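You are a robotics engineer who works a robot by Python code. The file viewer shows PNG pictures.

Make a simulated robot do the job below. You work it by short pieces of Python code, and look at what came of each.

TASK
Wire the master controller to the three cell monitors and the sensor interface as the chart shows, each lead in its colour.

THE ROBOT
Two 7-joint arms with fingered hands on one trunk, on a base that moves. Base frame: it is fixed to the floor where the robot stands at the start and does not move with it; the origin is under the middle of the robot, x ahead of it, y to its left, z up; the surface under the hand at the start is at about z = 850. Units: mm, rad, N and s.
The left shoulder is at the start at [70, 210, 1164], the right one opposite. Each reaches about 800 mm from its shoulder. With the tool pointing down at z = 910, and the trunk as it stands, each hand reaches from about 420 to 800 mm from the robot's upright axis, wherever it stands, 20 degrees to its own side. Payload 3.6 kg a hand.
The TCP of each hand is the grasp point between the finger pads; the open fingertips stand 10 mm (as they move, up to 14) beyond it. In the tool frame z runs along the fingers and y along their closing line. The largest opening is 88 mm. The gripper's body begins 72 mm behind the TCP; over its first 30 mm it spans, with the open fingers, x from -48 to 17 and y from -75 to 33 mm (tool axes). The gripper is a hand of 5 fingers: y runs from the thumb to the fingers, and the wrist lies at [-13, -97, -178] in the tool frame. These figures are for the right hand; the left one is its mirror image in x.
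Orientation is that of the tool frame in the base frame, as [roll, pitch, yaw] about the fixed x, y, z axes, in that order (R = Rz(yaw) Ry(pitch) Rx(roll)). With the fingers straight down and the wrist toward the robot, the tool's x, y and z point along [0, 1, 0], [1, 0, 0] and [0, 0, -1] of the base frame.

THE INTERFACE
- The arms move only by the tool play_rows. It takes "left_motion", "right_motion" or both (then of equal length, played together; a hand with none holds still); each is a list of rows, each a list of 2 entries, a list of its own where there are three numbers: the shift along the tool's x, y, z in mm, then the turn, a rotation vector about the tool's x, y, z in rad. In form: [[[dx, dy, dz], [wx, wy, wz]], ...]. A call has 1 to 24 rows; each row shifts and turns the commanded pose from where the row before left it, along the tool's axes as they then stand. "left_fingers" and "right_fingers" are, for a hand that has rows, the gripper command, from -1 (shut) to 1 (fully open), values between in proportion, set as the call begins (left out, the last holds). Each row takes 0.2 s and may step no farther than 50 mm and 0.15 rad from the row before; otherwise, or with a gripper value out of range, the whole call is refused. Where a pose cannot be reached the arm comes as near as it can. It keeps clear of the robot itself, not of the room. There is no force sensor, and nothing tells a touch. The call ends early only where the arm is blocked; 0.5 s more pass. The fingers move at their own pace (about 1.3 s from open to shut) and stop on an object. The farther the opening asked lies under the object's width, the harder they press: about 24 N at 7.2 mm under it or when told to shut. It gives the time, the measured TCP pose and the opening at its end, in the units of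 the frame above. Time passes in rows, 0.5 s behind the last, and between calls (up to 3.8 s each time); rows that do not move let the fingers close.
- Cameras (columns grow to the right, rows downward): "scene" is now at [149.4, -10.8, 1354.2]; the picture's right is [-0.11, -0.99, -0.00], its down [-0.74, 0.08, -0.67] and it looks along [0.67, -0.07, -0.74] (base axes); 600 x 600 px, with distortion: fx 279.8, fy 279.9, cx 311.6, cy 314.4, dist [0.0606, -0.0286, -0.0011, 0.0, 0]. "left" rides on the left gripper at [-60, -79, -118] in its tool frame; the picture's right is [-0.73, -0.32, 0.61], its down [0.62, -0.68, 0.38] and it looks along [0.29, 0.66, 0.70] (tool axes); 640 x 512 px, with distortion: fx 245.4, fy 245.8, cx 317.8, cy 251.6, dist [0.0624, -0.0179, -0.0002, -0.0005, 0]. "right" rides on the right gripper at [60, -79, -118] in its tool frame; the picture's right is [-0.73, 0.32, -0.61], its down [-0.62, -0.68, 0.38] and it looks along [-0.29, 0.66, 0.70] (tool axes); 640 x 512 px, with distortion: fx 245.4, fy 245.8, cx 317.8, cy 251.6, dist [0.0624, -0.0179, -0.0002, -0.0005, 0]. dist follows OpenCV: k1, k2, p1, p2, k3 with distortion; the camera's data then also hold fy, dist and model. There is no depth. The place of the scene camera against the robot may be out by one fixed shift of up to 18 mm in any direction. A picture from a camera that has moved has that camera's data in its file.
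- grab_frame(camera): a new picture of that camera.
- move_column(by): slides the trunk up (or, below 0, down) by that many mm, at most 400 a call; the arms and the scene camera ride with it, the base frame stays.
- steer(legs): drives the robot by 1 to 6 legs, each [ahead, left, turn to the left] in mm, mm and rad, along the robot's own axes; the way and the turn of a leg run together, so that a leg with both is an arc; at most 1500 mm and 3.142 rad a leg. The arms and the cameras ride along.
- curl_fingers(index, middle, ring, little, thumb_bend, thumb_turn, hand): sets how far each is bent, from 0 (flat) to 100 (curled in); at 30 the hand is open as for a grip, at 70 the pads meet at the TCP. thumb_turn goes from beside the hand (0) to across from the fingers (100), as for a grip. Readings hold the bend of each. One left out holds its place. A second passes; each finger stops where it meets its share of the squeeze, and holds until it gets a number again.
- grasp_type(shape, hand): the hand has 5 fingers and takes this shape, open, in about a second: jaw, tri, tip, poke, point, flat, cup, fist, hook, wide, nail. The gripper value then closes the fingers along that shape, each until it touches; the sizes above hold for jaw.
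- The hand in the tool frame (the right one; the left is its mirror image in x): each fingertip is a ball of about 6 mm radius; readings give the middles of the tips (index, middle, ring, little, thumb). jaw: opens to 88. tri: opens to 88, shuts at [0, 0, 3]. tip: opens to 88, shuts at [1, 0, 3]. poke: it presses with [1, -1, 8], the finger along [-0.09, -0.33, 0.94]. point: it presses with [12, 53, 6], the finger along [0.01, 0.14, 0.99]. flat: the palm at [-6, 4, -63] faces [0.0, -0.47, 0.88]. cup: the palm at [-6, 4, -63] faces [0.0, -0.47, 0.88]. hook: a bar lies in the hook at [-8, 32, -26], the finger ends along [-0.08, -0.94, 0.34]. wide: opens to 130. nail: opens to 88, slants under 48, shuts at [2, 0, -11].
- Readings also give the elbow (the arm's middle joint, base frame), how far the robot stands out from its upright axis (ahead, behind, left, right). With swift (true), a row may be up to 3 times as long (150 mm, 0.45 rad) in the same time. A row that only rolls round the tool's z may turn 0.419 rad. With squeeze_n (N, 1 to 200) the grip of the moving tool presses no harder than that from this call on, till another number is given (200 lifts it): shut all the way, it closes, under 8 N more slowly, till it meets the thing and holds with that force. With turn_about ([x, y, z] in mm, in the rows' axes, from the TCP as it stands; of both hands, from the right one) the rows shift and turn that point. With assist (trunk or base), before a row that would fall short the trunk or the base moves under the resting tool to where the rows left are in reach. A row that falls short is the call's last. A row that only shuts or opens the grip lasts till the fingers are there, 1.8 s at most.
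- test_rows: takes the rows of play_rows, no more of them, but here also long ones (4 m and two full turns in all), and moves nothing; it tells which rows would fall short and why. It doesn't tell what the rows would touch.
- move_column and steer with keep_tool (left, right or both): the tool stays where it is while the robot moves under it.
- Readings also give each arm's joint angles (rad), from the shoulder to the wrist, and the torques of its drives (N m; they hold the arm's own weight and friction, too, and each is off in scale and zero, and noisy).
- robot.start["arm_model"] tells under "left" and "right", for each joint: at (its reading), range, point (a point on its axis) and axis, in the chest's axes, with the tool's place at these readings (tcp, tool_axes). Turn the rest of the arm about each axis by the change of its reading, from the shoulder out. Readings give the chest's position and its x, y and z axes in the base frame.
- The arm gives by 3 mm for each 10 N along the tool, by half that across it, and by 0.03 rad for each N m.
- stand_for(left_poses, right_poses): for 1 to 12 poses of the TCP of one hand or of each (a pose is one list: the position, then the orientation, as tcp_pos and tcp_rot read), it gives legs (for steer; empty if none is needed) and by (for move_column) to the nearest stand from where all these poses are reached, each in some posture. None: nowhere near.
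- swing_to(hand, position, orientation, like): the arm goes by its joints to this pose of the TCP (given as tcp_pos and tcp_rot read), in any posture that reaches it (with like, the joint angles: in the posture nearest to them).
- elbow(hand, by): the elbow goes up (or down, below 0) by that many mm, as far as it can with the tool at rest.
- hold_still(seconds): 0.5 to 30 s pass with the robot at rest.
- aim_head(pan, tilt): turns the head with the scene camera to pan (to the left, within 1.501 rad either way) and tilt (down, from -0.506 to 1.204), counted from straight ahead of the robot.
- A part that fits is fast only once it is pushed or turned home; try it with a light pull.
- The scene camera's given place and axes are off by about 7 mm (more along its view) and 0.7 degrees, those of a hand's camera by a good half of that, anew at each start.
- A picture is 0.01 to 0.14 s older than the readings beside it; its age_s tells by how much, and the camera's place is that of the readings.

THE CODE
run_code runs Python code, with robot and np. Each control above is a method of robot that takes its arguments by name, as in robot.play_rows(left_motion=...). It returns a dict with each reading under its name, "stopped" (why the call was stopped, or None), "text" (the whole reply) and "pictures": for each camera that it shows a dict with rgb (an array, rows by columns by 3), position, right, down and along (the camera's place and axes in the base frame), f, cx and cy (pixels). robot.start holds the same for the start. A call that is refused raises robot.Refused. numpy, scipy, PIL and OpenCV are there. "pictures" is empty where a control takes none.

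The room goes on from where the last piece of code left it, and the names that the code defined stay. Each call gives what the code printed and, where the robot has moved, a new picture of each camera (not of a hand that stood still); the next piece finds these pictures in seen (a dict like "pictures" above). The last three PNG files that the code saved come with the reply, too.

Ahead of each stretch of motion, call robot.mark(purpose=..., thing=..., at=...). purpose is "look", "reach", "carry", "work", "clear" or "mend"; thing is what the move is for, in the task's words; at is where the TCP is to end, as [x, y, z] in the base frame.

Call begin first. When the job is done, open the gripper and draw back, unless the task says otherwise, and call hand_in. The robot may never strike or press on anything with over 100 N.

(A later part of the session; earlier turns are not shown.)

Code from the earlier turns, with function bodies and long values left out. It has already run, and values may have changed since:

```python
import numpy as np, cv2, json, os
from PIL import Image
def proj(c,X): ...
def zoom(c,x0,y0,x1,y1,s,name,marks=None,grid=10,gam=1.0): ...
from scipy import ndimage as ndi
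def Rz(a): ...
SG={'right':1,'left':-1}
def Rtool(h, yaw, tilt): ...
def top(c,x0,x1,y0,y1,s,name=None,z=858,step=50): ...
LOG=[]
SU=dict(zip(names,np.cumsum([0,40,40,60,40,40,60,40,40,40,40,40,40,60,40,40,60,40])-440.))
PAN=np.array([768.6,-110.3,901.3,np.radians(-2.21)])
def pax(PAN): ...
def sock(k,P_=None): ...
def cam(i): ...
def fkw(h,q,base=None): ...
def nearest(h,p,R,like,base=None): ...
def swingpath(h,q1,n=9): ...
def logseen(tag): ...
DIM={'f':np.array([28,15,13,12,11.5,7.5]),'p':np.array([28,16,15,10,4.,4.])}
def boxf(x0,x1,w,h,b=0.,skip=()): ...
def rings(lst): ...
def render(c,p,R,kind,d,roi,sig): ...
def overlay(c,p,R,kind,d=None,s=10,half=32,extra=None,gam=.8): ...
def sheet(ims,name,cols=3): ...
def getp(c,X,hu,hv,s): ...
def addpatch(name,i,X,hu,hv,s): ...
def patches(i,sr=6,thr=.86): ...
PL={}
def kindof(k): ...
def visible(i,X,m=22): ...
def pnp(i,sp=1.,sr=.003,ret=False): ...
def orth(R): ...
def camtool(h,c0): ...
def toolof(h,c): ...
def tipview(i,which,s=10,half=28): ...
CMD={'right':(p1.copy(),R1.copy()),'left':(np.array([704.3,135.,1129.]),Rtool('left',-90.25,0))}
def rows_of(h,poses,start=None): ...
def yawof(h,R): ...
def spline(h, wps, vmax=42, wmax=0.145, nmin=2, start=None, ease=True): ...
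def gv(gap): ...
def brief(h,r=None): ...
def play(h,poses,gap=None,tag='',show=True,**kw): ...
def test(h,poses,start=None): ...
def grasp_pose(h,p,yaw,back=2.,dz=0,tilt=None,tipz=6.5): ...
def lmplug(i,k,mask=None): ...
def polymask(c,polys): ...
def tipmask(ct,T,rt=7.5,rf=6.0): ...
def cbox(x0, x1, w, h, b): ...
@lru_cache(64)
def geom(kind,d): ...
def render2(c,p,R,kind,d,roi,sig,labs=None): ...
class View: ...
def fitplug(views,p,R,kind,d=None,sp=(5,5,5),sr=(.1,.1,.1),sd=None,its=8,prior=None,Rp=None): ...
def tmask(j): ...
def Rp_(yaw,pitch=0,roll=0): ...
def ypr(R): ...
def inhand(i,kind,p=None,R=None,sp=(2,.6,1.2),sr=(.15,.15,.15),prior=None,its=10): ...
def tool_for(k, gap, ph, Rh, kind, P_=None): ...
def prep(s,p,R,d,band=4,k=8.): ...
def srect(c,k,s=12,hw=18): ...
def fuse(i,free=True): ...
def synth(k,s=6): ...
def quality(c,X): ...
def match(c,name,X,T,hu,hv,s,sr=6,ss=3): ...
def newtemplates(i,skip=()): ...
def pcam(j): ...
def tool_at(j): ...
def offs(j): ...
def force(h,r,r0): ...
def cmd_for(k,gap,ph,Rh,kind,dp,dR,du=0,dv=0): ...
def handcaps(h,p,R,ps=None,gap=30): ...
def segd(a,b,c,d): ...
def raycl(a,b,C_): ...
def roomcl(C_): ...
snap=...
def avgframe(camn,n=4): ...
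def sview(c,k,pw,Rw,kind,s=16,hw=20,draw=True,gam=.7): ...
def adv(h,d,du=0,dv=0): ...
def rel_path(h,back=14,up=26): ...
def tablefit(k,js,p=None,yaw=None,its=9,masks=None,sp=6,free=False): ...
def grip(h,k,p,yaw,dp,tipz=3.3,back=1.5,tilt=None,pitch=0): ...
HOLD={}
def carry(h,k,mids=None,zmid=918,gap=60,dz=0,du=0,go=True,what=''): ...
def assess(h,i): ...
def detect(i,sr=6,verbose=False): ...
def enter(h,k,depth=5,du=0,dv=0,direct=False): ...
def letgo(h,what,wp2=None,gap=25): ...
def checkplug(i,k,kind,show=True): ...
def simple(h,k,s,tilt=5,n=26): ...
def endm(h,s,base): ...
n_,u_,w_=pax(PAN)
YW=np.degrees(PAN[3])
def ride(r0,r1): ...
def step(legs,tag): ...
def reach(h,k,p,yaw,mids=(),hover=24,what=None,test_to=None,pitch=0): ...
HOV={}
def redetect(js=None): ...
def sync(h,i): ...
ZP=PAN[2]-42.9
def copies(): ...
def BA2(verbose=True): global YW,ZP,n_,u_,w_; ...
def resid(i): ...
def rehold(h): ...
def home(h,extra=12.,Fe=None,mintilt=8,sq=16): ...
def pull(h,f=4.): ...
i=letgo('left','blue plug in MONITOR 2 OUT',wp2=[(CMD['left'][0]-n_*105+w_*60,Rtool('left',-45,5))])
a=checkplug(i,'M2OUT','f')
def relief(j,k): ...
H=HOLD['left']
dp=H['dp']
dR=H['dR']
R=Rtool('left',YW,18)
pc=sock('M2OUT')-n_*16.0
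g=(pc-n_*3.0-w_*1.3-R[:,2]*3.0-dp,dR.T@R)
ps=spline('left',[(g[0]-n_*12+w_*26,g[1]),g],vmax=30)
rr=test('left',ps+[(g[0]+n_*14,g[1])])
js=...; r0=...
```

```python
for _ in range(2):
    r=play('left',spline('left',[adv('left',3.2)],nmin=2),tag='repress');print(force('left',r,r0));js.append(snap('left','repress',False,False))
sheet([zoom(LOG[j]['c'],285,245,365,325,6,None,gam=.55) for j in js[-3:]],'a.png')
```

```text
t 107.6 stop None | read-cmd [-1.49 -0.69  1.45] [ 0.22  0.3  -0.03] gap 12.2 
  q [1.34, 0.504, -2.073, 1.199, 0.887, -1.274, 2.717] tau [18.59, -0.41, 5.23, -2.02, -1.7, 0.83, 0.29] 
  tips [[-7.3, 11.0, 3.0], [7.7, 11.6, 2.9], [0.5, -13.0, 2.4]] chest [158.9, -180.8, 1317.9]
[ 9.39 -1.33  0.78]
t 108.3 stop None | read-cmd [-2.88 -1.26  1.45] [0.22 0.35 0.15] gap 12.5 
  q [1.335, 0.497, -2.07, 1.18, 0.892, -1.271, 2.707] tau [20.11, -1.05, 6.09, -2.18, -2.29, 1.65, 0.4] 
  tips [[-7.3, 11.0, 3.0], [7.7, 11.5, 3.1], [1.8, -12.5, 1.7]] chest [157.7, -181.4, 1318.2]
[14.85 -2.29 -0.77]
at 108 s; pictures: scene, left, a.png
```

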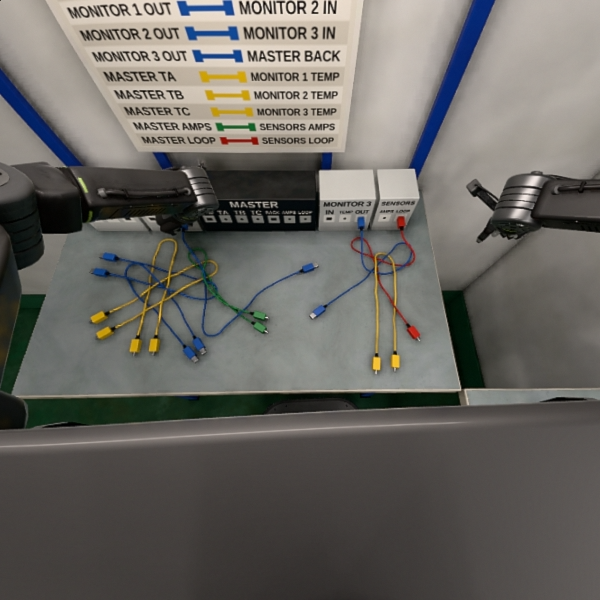

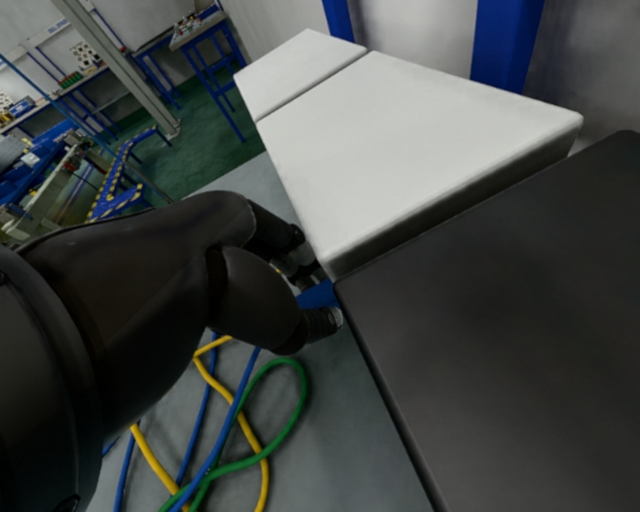

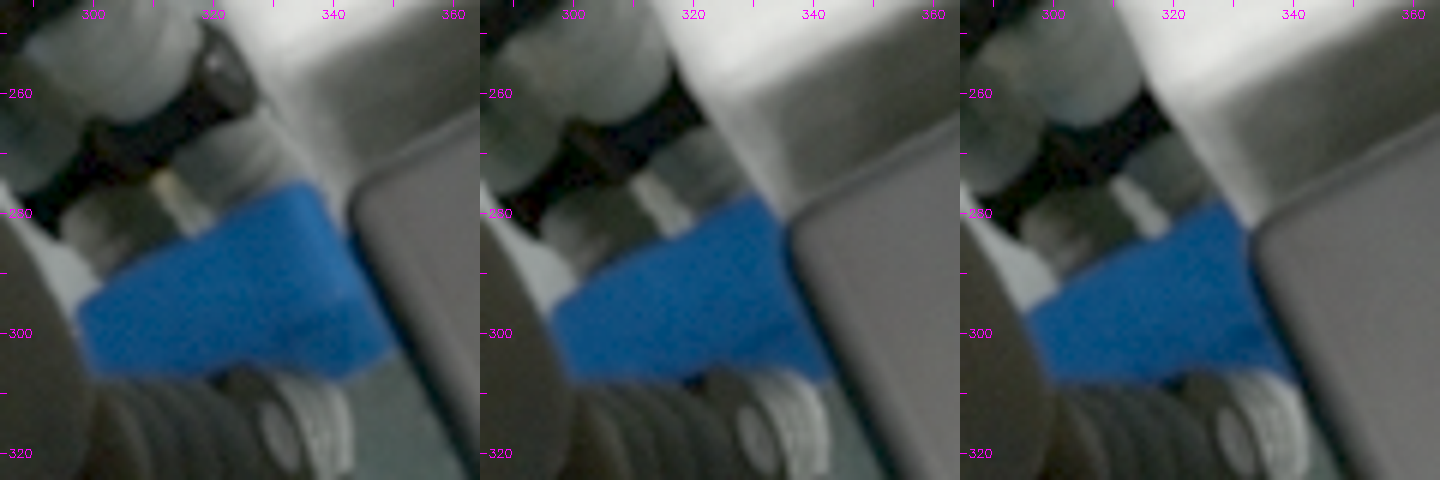

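```python
r=play('left',spline('left',[adv('left',-(14.85+4.5)/2.0)],vmax=4.5,nmin=3),tag='pull');print(force('left',r,r0));js.append(snap('left','pull',False,False))
BOXU=[(SU['M1IN']-26,SU['M1OUT']+26),(SU['M2IN']-26,SU['M2OUT']+26),(SU['SEND']-26,SU['LOOP']+26),(SU['M3IN']-26,SU['M3OUT']+26),(SU['SAMPS']-26,SU['SLOOP']+26)]
ZE=63.;XE=0.4
def handmask(j):
    h=LOG[j]['cam'];m=np.ones((512,640),np.uint8)
    P_=np.array([(640,225),(560,240),(400,192),(335,222),(305,265),(292,325),(345,358),(425,335),(490,410),(520,512),(640,512)])
    if h=='left': P_=np.c_[636-P_[:,0],P_[:,1]]
    cv2.fillPoly(m,[P_.astype(np.int32)],0);return m
def gauge(j,k,kind,show=True):
    e=LOG[j];h=e['cam'];c=cam(j);n,u,w=pax(PAN);G=cv2.GaussianBlur(c['rgb'].astype(np.float32).mean(2),(0,0),.7);hm=handmask(j)
    us=np.arange(SU[k]-110,SU[k]+110,1.5);us=us[[any(a+5<x<b-5 for a,b in BOXU) for x in us]];E=PAN[:3]+np.outer(us,u)+w*ZE+n*XE
    ds=np.arange(-7,7.01,.1);prof=[];ok=np.ones(len(E),bool)
    for d in (-7,0,7):
        q=proj(c,E-n*d);ok&=(q[:,0]>3)&(q[:,0]<636)&(q[:,1]>3)&(q[:,1]<508)&((E-c['position'])@c['along']>15);qi=np.clip(q,0,[639,511]).astype(int);ok&=hm[qi[:,1],qi[:,0]]>0
    E=E[ok];pr=np.array([ndi.map_coordinates(G,proj(c,E-n*d)[:,::-1].T,order=1) for d in ds]);gr=np.abs(np.gradient(pr,axis=0));sc=(gr/(gr.max(0)+.3)).mean(1)
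    pk=[a for a in range(1,len(ds)-1) if sc[a]>=sc[a-1] and sc[a]>=sc[a+1] and sc[a]>.6*sc.max()];d=ds[pk[-1]]
    c2=dict(c);c2['position']=c['position']+n*d
    m=tmask(j);q=proj(c2,[PAN[:3]+u*(SU[k]+a)+w*ZE+n*b for a,b in((-45*SG[h]*-1,-.3),(-60*SG[h],-.3),(-60*SG[h],12),(45*SG[h],12))]);cv2.fillPoly(m,[np.round(q).astype(np.int32)],0)
    p0=sock(k)-n*14;R0=Rz(PAN[3]);best=None
    for so_ in (1,4):
        v=View(c2,h,p0-n*so_,R0,kind,DIM[kind],mask=m,pad=10)
        if (render2(c2,p0-n*so_,R0,kind,DIM[kind],v.roi,1.)[...,:18].sum(2)*v.mask).sum()<6: continue
        p,R,_,sd=fitplug([v],p0-n*so_,R0,kind,sp=(5,.6,.3),sr=(.05,.001,.001),its=7)
        if best is None or v.err<best[0]: best=(v.err,p,R,sd)
    tp=toolof(h,c2)[0]
    if best is None: print(j,e['tag'],'edge shift %.1f tcp-panel %.1f'%(d,(sock(k)-tp)@n),'plug hidden');return None,None
    err,p,R,sd=best;so_=-(p-p0)@n;print(j,e['tag'],'edge shift %.1f (%d) tcp-panel %.1f stands out %.2f sd %.2f err %.1f'%(d,len(E),(sock(k)-tp)@n,so_,sd[0],err))
    cc=dict(c2);cc['rgb']=(c['rgb']*(0.8+.2*m[...,None])).astype(np.uint8)
    return so_,overlay(cc,p,R,kind,s=5,half=36,gam=.55,extra=[np.array([PAN[:3]+u*(SU[k]+a)+w*ZE+n*XE for a in np.linspace(-60,60,13)])])
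ims=[gauge(j,'M2OUT','f')[1] for j in js]
for j,e in enumerate(LOG):
    if e['cam']=='right' and e['tag'] in('mouth','in4','in11'): ims.append(gauge(j,'M3OUT','f')[1])
    if e['cam']=='right' and e['tag'] in('enter','regrip','repress','pull2','pull3'): ims.append(gauge(j,'SLOOP','p')[1])
sheet([a for a in ims if a is not None],'a.png',4)
```

```text
t 109.4 stop None | read-cmd [ 1.68 -1.66  0.95] [ 0.32  0.18 -0.05] gap 12.5 
  q [1.342, 0.518, -2.07, 1.232, 0.871, -1.285, 2.735] tau [13.77, 0.93, 2.82, 0.76, 0.08, -0.29, 0.04] 
  tips [[-8.4, 12.2, 3.1], [6.4, 11.0, 3.2], [-0.5, -12.1, 1.7]] chest [163.5, -181.5, 1317.0]
[-2.83 -1.76  0.92]
59 regrip edge shift -0.4 (89) tcp-panel 18.4 stands out 1.86 sd 0.08 err 5.3
60 regrip close edge shift -1.5 (86) tcp-panel 18.1 stands out 2.53 sd 0.13 err 5.7
61 repress edge shift -1.4 (83) tcp-panel 16.5 stands out 2.36 sd 0.17 err 4.5
62 repress edge shift -1.4 (79) tcp-panel 14.1 stands out -0.67 sd 0.15 err 3.3
63 repress edge shift -1.5 (78) tcp-panel 13.4 stands out -1.15 sd 0.17 err 3.2
64 pull edge shift -0.6 (85) tcp-panel 15.9 stands out 0.04 sd 0.16 err 4.1
24 mouth edge shift 0.2 (81) tcp-panel 28.8 stands out 5.00 sd 0.78 err 2.2
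25 in4 edge shift 0.9 (75) tcp-panel 24.5 stands out 1.44 sd 0.31 err 1.7
28 in11 edge shift 0.9 (67) tcp-panel 18.0 stands out 1.53 sd 0.57 err 1.5
38 enter edge shift -0.1 (14) tcp-panel 22.0 stands out 5.90 sd 0.23 err 2.0
42 regrip edge shift -0.0 (12) tcp-panel 18.8 stands out 1.86 sd 0.13 err 3.8
44 repress edge shift -0.3 (10) tcp-panel 13.0 stands out 0.89 sd 0.22 err 2.1
48 pull2 edge shift 1.1 (11) tcp-panel 13.4 stands out 0.67 sd 0.27 err 2.7
50 pull3 edge shift 0.5 (11) tcp-panel 14.8 stands out -0.21 sd 0.17 err 2.3
at 109 s; pictures: scene, a.png
```

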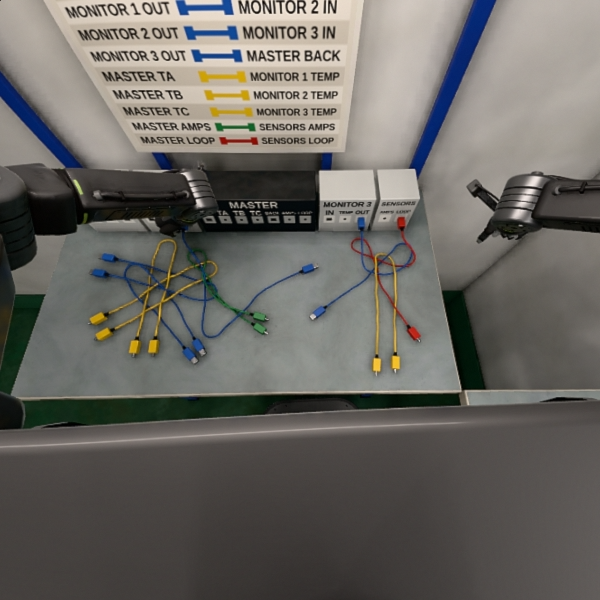

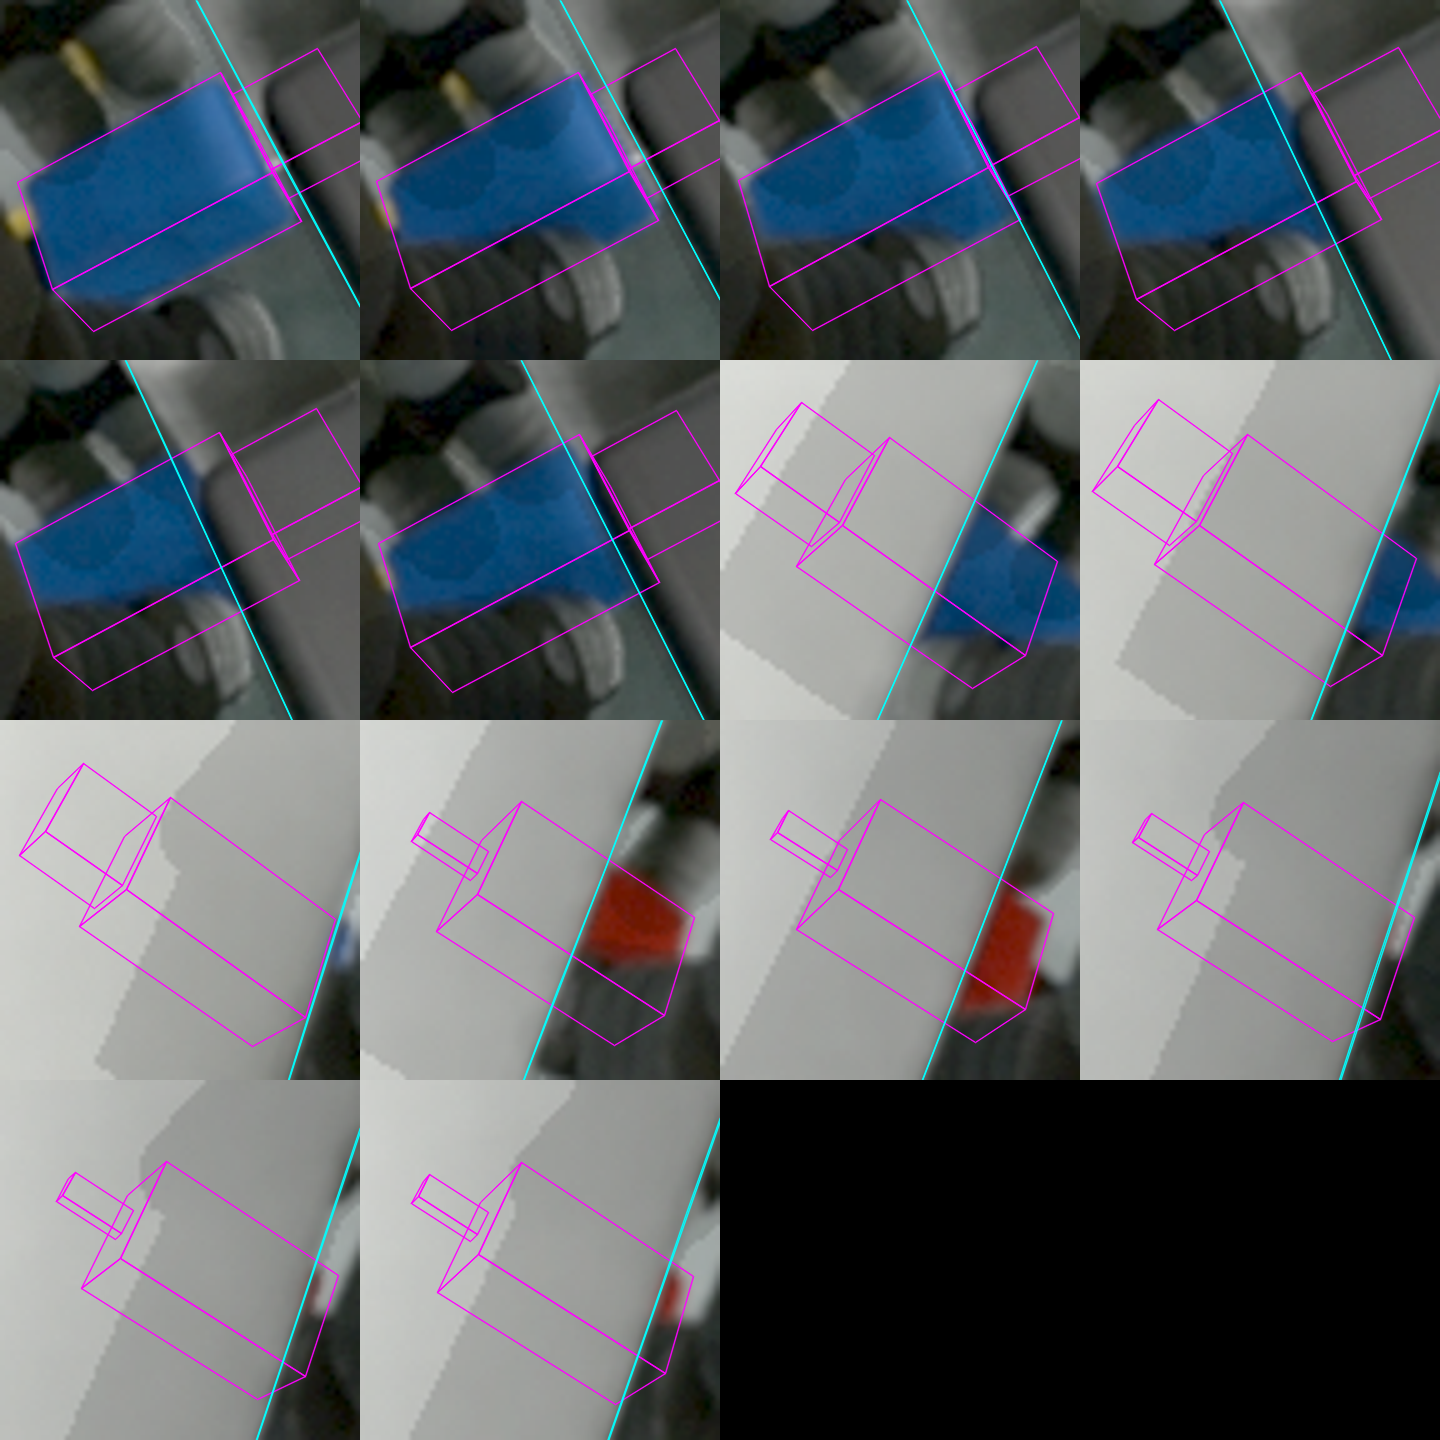

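```python
import inspect
i=snap('scene','before y3')
c=pcam(i)
Image.fromarray(c['rgb']).resize((1200,1200),Image.BICUBIC).save('s.png')
top(c,340,900,-520,460,1.5,'t.png')
print(i, yawof('left',CMD['left'][1]))
```

```text
65 -2.4607387540952317
at 109 s; pictures: s.png, t.png
```

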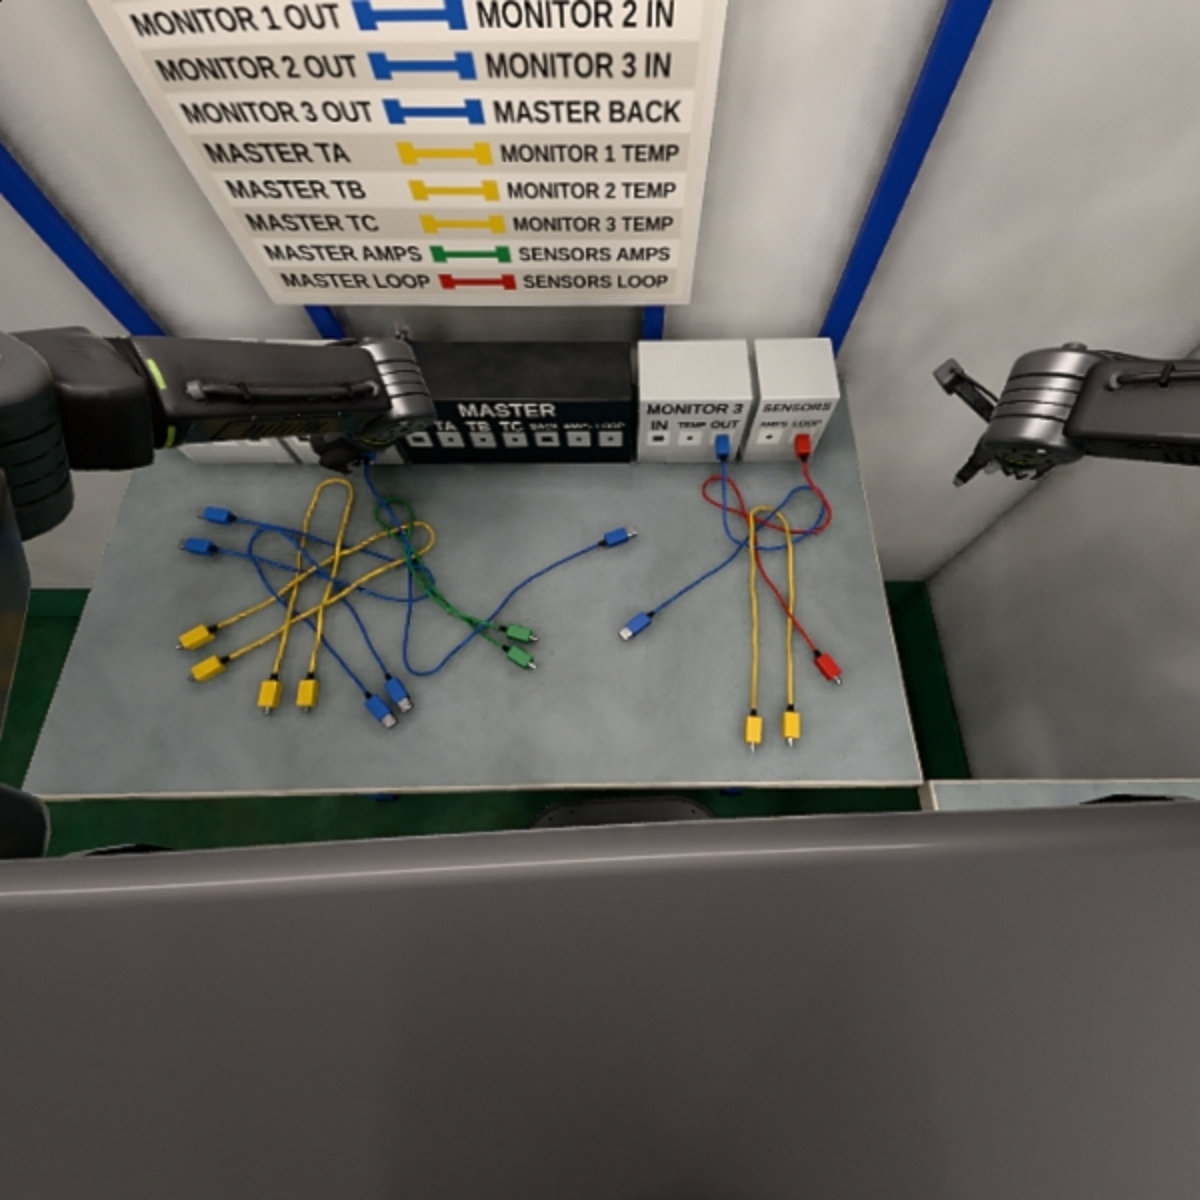

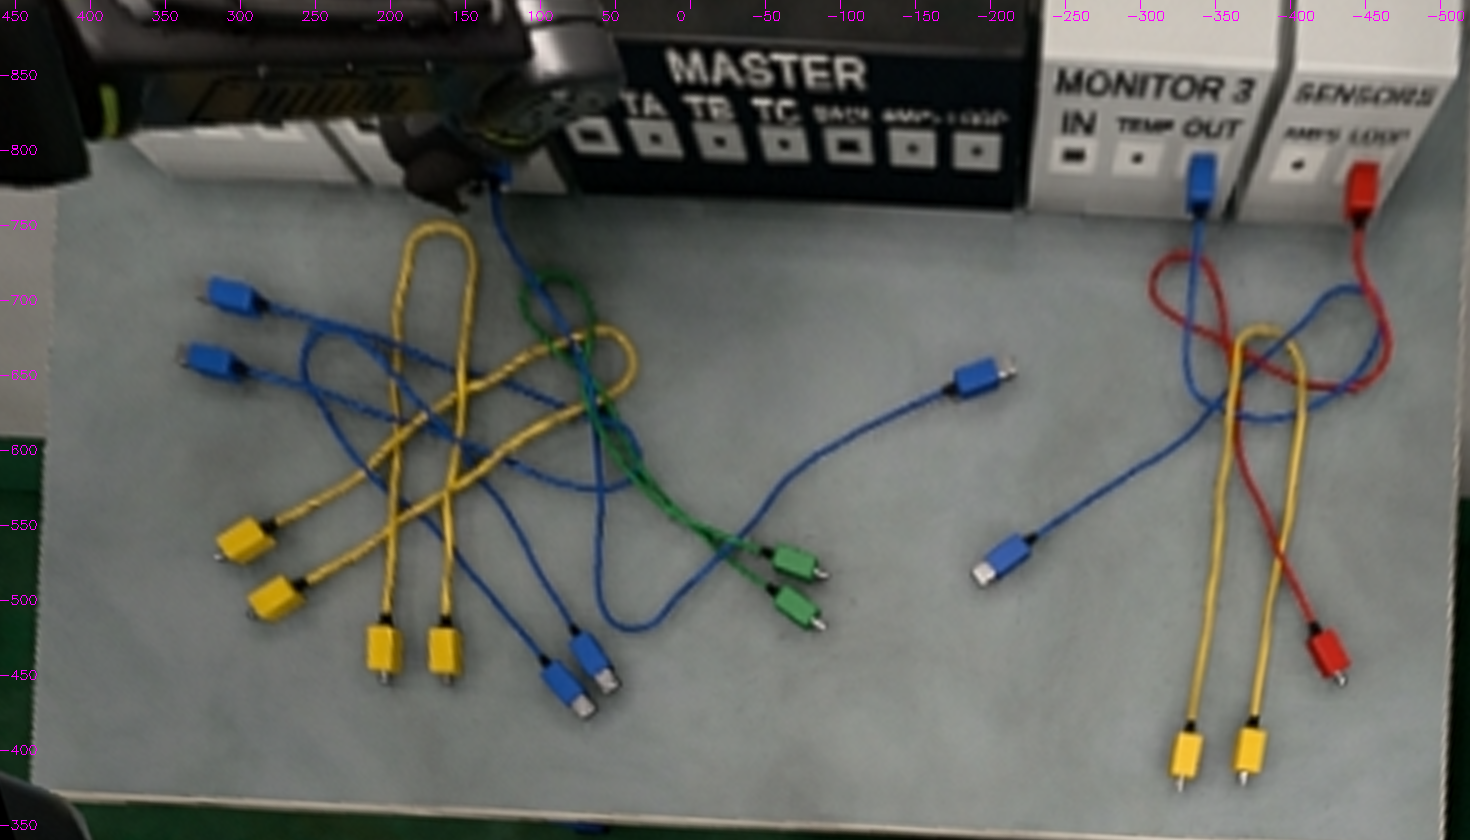

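```python
for k,p,yw in [('y3',(466,160),178),('y4',(467,201),177),('b7',(465,66),-152),('b8',(444,82),-139)]:
    pw,Rw,V=tablefit(k,(65,),p=np.r_[p,ZP],yaw=yw);print(k,pw,ypr(Rw),V[0].err);PL[k]=(pw,Rw)
i=letgo('left','blue lead at MONITOR 2 OUT')
a=checkplug(i,'M2OUT','f');sheet([a],'a.png')
```

```text
y3 [466.31 163.8  856.75] [-179.95   -0.      0.  ] 5.81918745052537
y4 [467.68 204.41 856.75] [178.31  -0.     0.  ] 5.777244518016721
b7 [463.44  66.62 856.75] [-146.73   -0.      0.  ] 5.400495630179851
b8 [444.39  84.22 856.75] [-139.06   -0.      0.  ] 5.336490718914424
M2OUT stands out 0.12 mm side [-0.12 -0.36 -0.3 ] ypr [1.21 0.49 2.72] err 4.9 sd 0.09
at 112 s; pictures: scene, left, a.png
```

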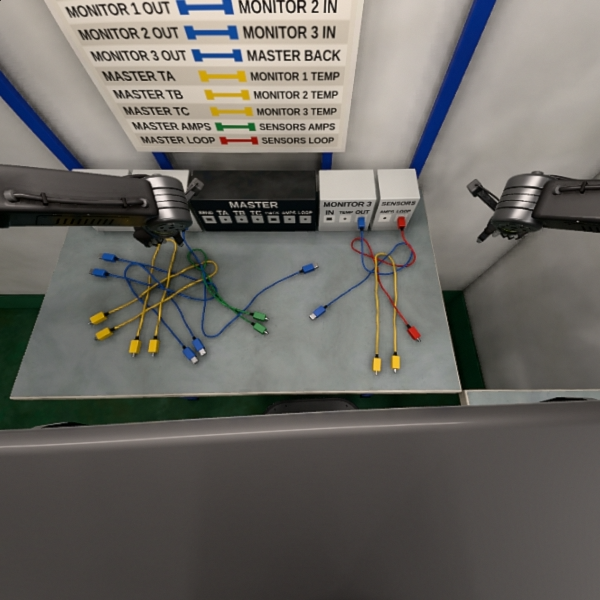

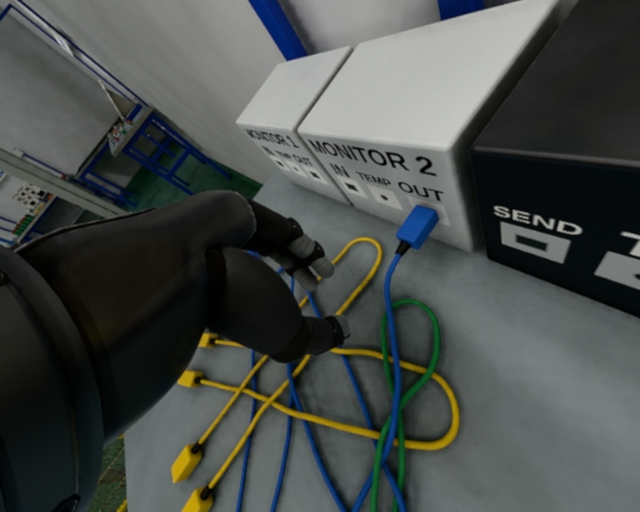

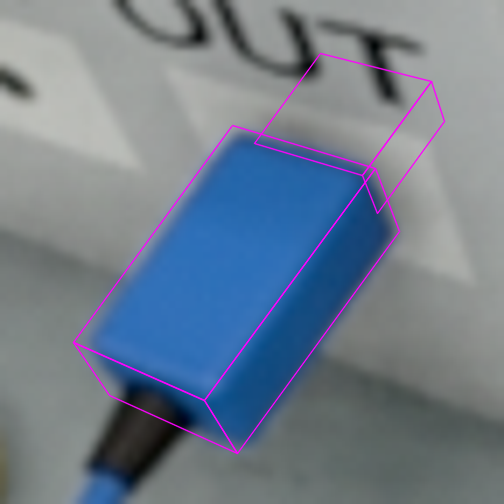

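```python
TILT=8
i=reach('left','y3',np.array([466.,162.,ZP]),-181,mids=[(545,148,938,.62)],what='yellow lead (MASTER TB end)',test_to='TB')
```

```text
rows 20 yaw -181
t 116.8 stop None | read-cmd [ 1.26 -1.35  2.48] [ 0.21  0.25 -0.23] gap 24.4 
  q [1.248, 1.34, -2.072, 1.689, 2.274, -0.827, -1.744] tau [6.86, 3.27, 2.99, 0.98, 0.41, -0.31, 0.13] 
  tips [[-8.0, 18.2, 2.6], [6.7, 19.1, 4.5], [0.4, -19.1, 1.7]] chest [160.8, -180.7, 1317.8]
plug [465.46 162.71 856.75] [174.11  -0.     0.  ] err 6.6 arm offset [ 1.11 -0.73  1.93] (np.float64(0.06), 15)
at 117 s; pictures: scene, left, a.png
```

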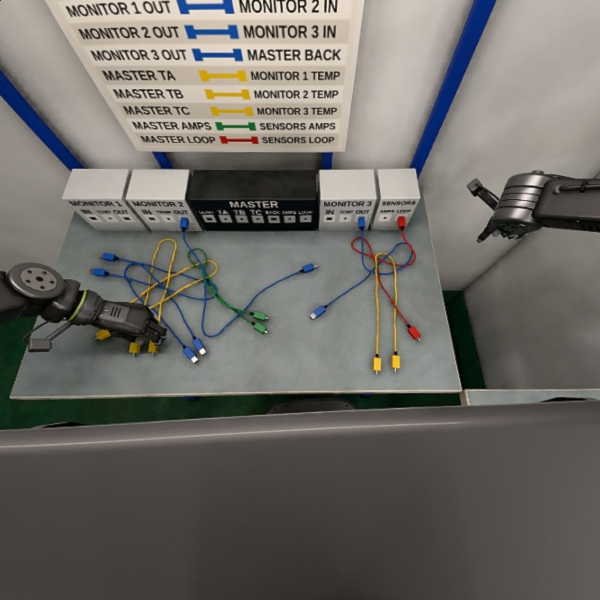

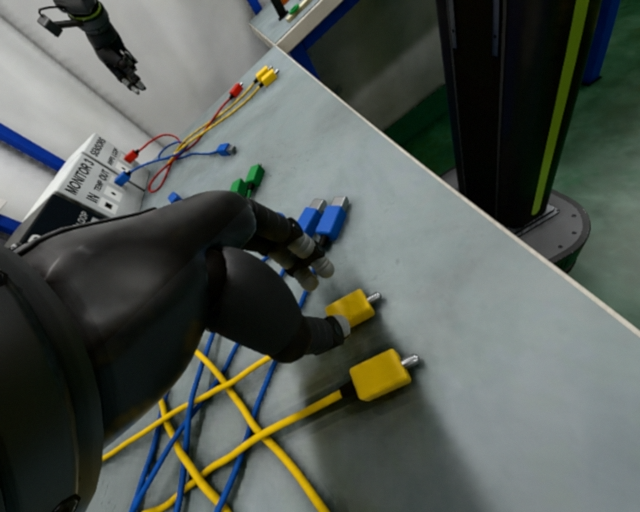

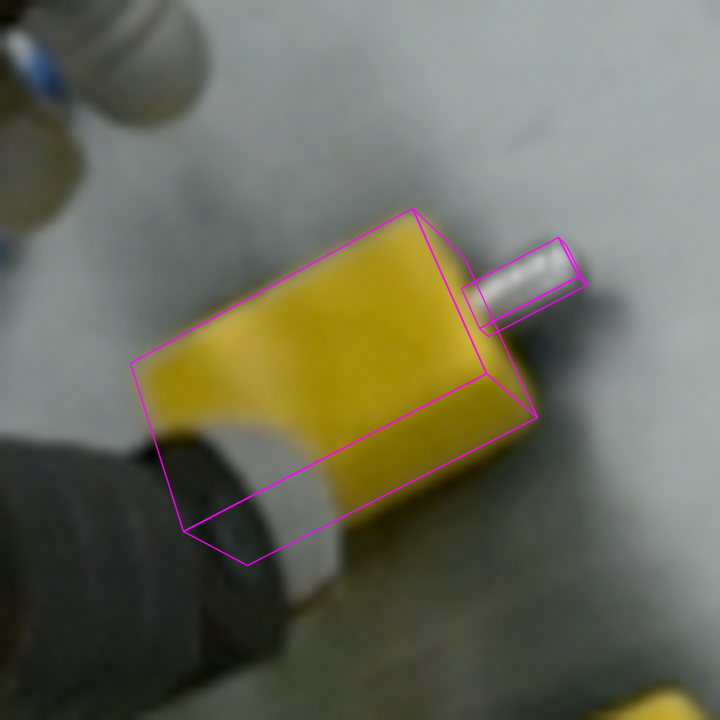

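```python
j=HOV['left']['i']
pw,Rw,V=tablefit('y4',(j,),p=np.r_[467,203,ZP],yaw=177,masks=[tmask(j)]);print(pw,ypr(Rw),V[0].err)
sheet([overlay(V[0].c,pw,Rw,'p',s=8,half=50,gam=.7)],'a.png')
```

```text
[466.86 204.12 856.75] [175.33  -0.     0.  ] 5.6833469324255175
at 117 s; pictures: a.png
```

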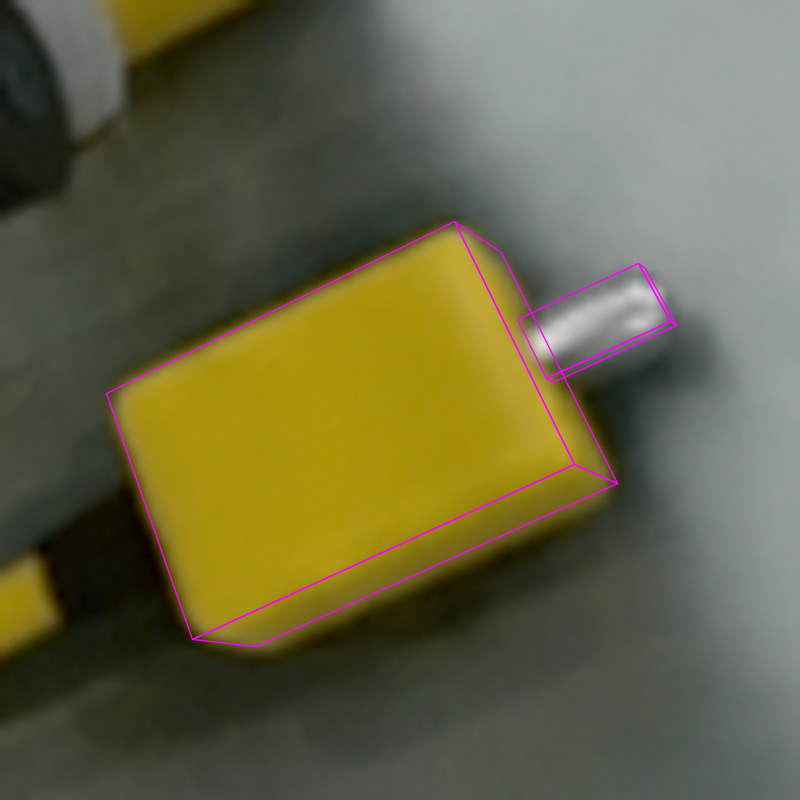

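```python
ims=[]
for k,p0,yw in [('y4',np.r_[466.9,204.1,ZP],175.3),('y3',np.r_[465.5,162.7,ZP],175.3)]:
    for mode in ('dims','roll'):
        R=Rp_(yw);V=[View(pcam(j),'left',p0,R,'p',DIM['p'],pad=9,mask=tmask(j))]
        if mode=='dims': p,R,d,sd=fitplug(V,p0,R,'p',sp=(3,3,1e-3),sr=(1e-3,1e-3,.2),sd=(1,1,1,1,.5,.5,.5),its=12,Rp=np.eye(3))
        else: p,R,d,sd=fitplug(V,p0,R,'p',sp=(3,3,2),sr=(.3,.2,.2),its=12,Rp=np.eye(3))
        print(k,mode,p,ypr(R),d,V[0].err);ims.append(overlay(V[0].c,p,R,'p',d=d,s=6,half=50,gam=.7))
sheet(ims,'a.png',2)
```

```text
y4 dims [466.99 204.32 856.75] [175.42  -0.     0.  ] [28.06 16.5  10.31  9.23  3.58  2.48  1.11] 5.062025251803392
y4 roll [466.23 204.68 858.79] [176.89  -7.41   1.11] [28.  15.5 11.7  9.   3.8  2.   1.2] 5.45636471648009
y3 dims [465.47 162.98 856.75] [174.67  -0.     0.  ] [27.86 16.58 11.4   9.    3.21  2.09  1.39] 6.237513501825178
y3 roll [465.56 161.91 855.18] [178.77  -8.8    3.91] [28.  15.5 11.7  9.   3.8  2.   1.2] 6.394362446633557
at 117 s; pictures: a.png
```

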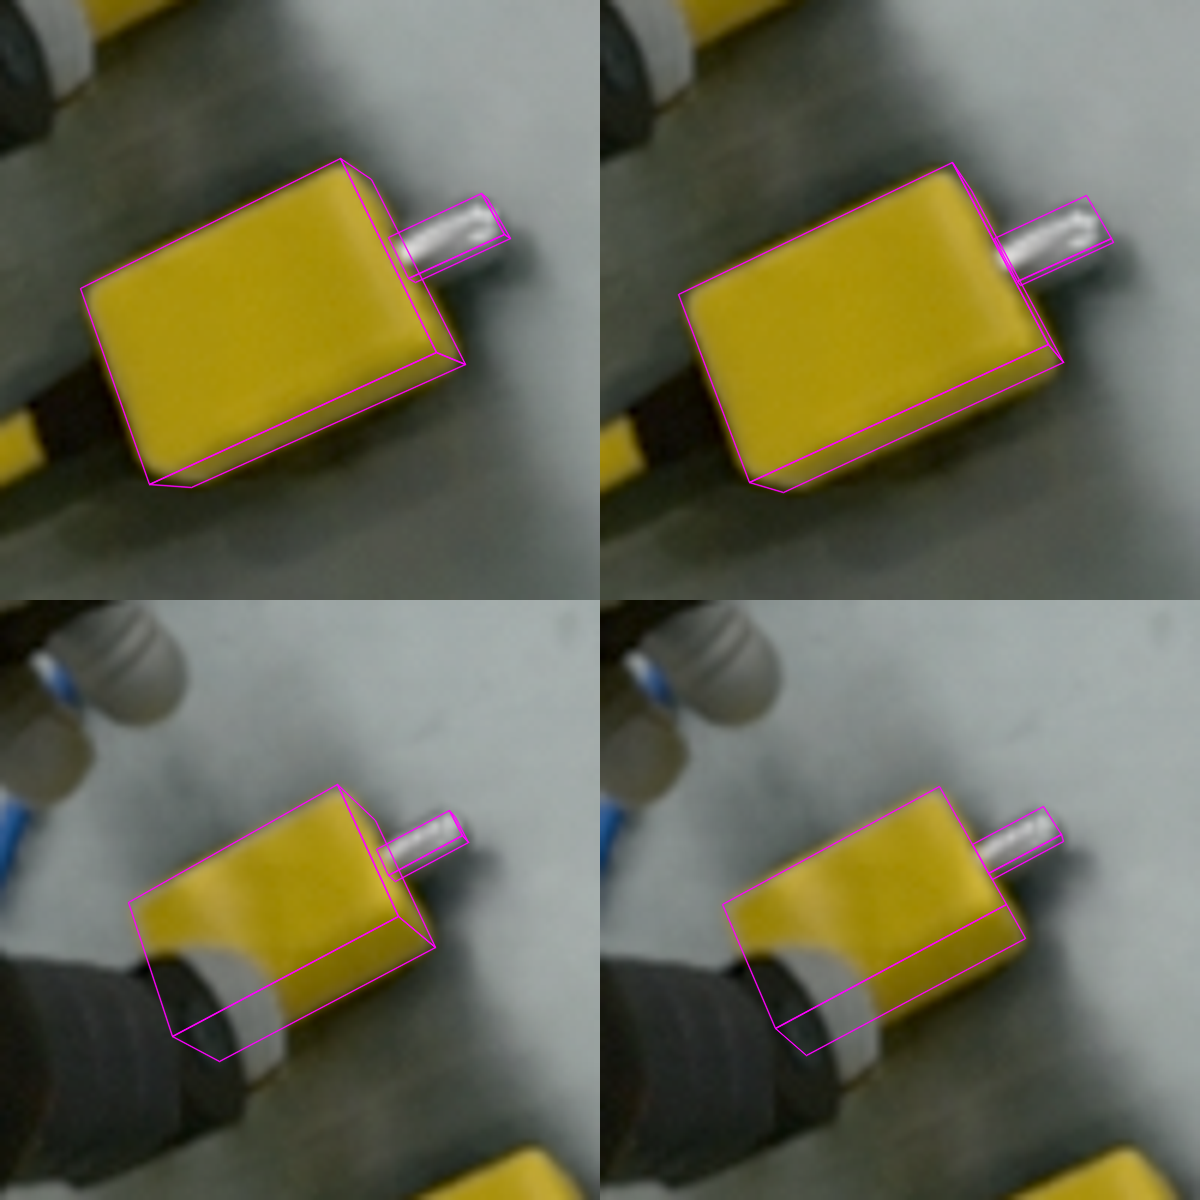

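```python
DP0=DIM['p'].copy();DPY=DP0.copy();DPY[1]=16.2;DIM['p']=DPY.copy()
H=HOV['left']
ims=grip('left','y3',np.r_[465.5,162.8,ZP],176.5,H['dp'],tipz=3.3,back=3.0,tilt=8);sheet(ims,'a.png')
```

```text
t 117.9 stop None | read-cmd [ 1.65 -2.91  3.42] [-0.02  0.31  0.3 ] gap 24.6 
  q [1.173, 1.271, -2.058, 1.602, 2.323, -0.817, -1.836] tau [5.64, 3.75, 2.22, 0.22, 0.19, -0.04, 0.05] 
  tips [[-8.0, 18.2, 2.6], [7.3, 17.4, 3.2], [0.4, -19.1, 1.7]] chest [160.5, -181.2, 1317.9]
  F [ 0.16  0.44 -3.49]
t 119.5 stop None | read-cmd [ 1.85 -2.31  2.82] [-0.01  0.31  0.01] gap 12.0 
  q [1.171, 1.269, -2.058, 1.6, 2.321, -0.819, -1.838] tau [5.86, 4.01, 2.5, 0.48, 0.11, -0.31, 0.08] 
  tips [[-8.2, 9.0, 3.9], [6.6, 10.4, 3.1], [-0.3, -12.7, 1.7]] chest [160.9, -181.0, 1317.8]
  F [-0.66  1.35 -1.49]
closed: tool-cmd [ 2.24 -1.73  2.64] table fit in hand [-3.89 -1.45  4.58] [-0.43 -8.3  -0.13] err 6.8 tips in plug [[4.1, 10.5, 1.3], [-10.7, 11.8, -0.0], [-3.9, -11.3, 2.3]]
in hand [-4.37 -1.56  3.4 ] ypr [  1.16 -16.35  -2.07] err 6.9 tips in plug [[4.0, 10.4, 1.0], [-10.4, 12.3, -2.3], [-4.6, -11.1, 0.0]]
at 120 s; pictures: scene, left, a.png
```

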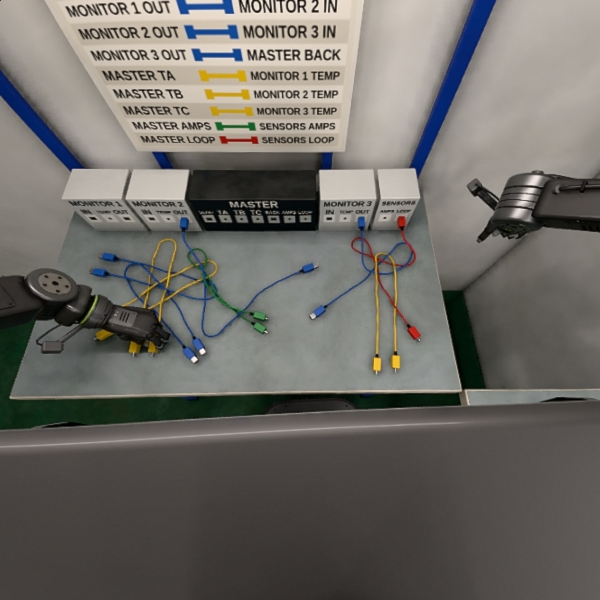

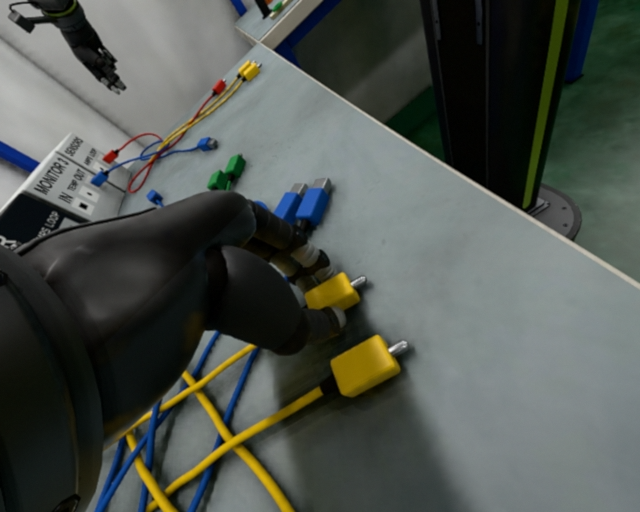

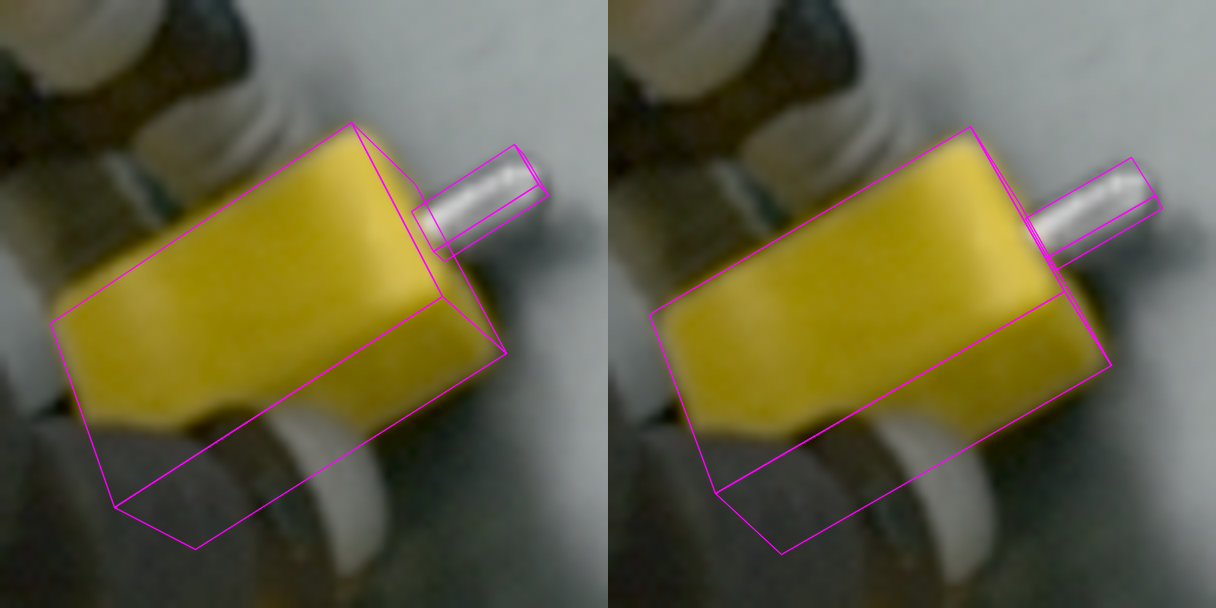

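```python
j1=HOV['left']['i'];j2=HOLD['left']['i'];ims=[]
p0=np.r_[466.9,204.1,ZP];R=Rp_(175.4)
for js in ((j1,j2),(j2,)):
    V=[View(pcam(j),'left',p0,R,'p',DIM['p'],pad=12,mask=tmask(j)) for j in js]
    p,R1,d,sd=fitplug(V,p0,R,'p',sp=(3,3,2 if len(js)>1 else 1e-3),sr=(1e-3,1e-3,.2),sd=(2,2,3,2,.5,.5,.7),its=14,Rp=np.eye(3))
    print(p,ypr(R1),d,[v.err for v in V],sd)
    ims+=[overlay(v.c,p,R1,'p',d=d,s=5,half=58,gam=.7) for v in V]
ims.append(zoom(LOG[j2]['c'],320,310,436,426,5,None,grid=0,gam=.6))
sheet(ims,'a.png',2)
```

```text
@lru_cache(64)
[466.02 205.39 861.24] [175.47  -0.     0.  ] [27.18 16.02 10.13  8.89  3.28  2.6   1.08] [4.961277549305985, 5.910035344535906] [0.06 0.06 0.22 0.   0.   0.   0.06 0.06 0.16 0.19 0.12 0.26 0.04]
[467.42 204.04 856.75] [175.53  -0.     0.  ] [28.33 16.57 10.65  8.89  3.55  2.31  1.09] [5.842212587485644] [0.03 0.03 0.   0.   0.   0.   0.08 0.08 0.22 0.26 0.18 0.33 0.06]
at 120 s; pictures: a.png
```

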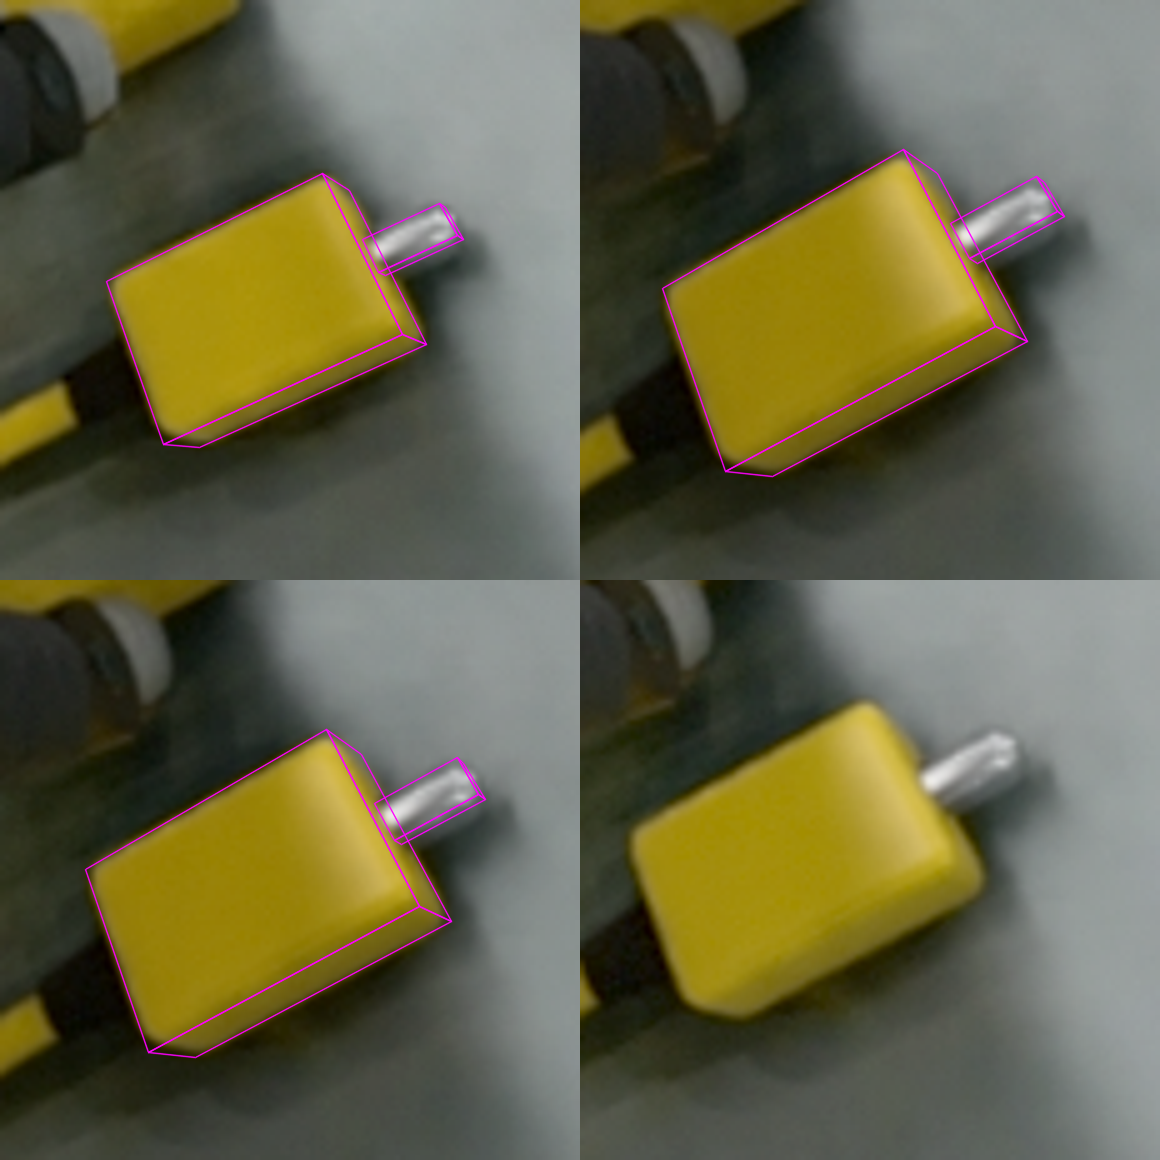

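```python
i=carry('left','TB',mids=[(474,112,918,.2),(525,35,935,.48),(618,-14,926,.8)],what='yellow lead to MASTER TB')
if i is not None: a=assess('left',i);sheet([a],'a.png')
```

```text
rows 23
t 124.7 stop None | read-cmd [ 1.19 -2.4   0.18] [0.21 0.5  0.01] gap 10.5 
  q [1.487, 0.197, -2.292, 1.37, 1.281, -1.414, 2.93] tau [14.22, 0.02, 2.91, -0.59, -0.09, -0.47, 0.18] 
  tips [[-8.2, 9.0, 3.9], [6.6, 10.4, 3.1], [-0.3, -12.7, 1.7]] chest [161.9, -183.1, 1318.7]
in hand [-4.77 -2.74  2.9 ] ypr [ -1.8  -10.42 -11.09] err 4.3 tips in plug [[3.2, 11.7, 1.9], [-11.5, 13.0, 0.2], [-4.3, -10.0, -1.5]]
tip change [-0.94 -2.34 -2.82] -> [-0.36 -0.97 -0.57] turn [-8.33 -5.57 -3.54] | tip [-27.01  -2.58   7.32] ypr [-2.05 -4.33 -4.48] | arm offset [-0.87 -2.67 -0.24] [ 0.22  0.51 -0.  ] (np.float64(0.19), 15)
at 125 s; pictures: scene, left, a.png
```

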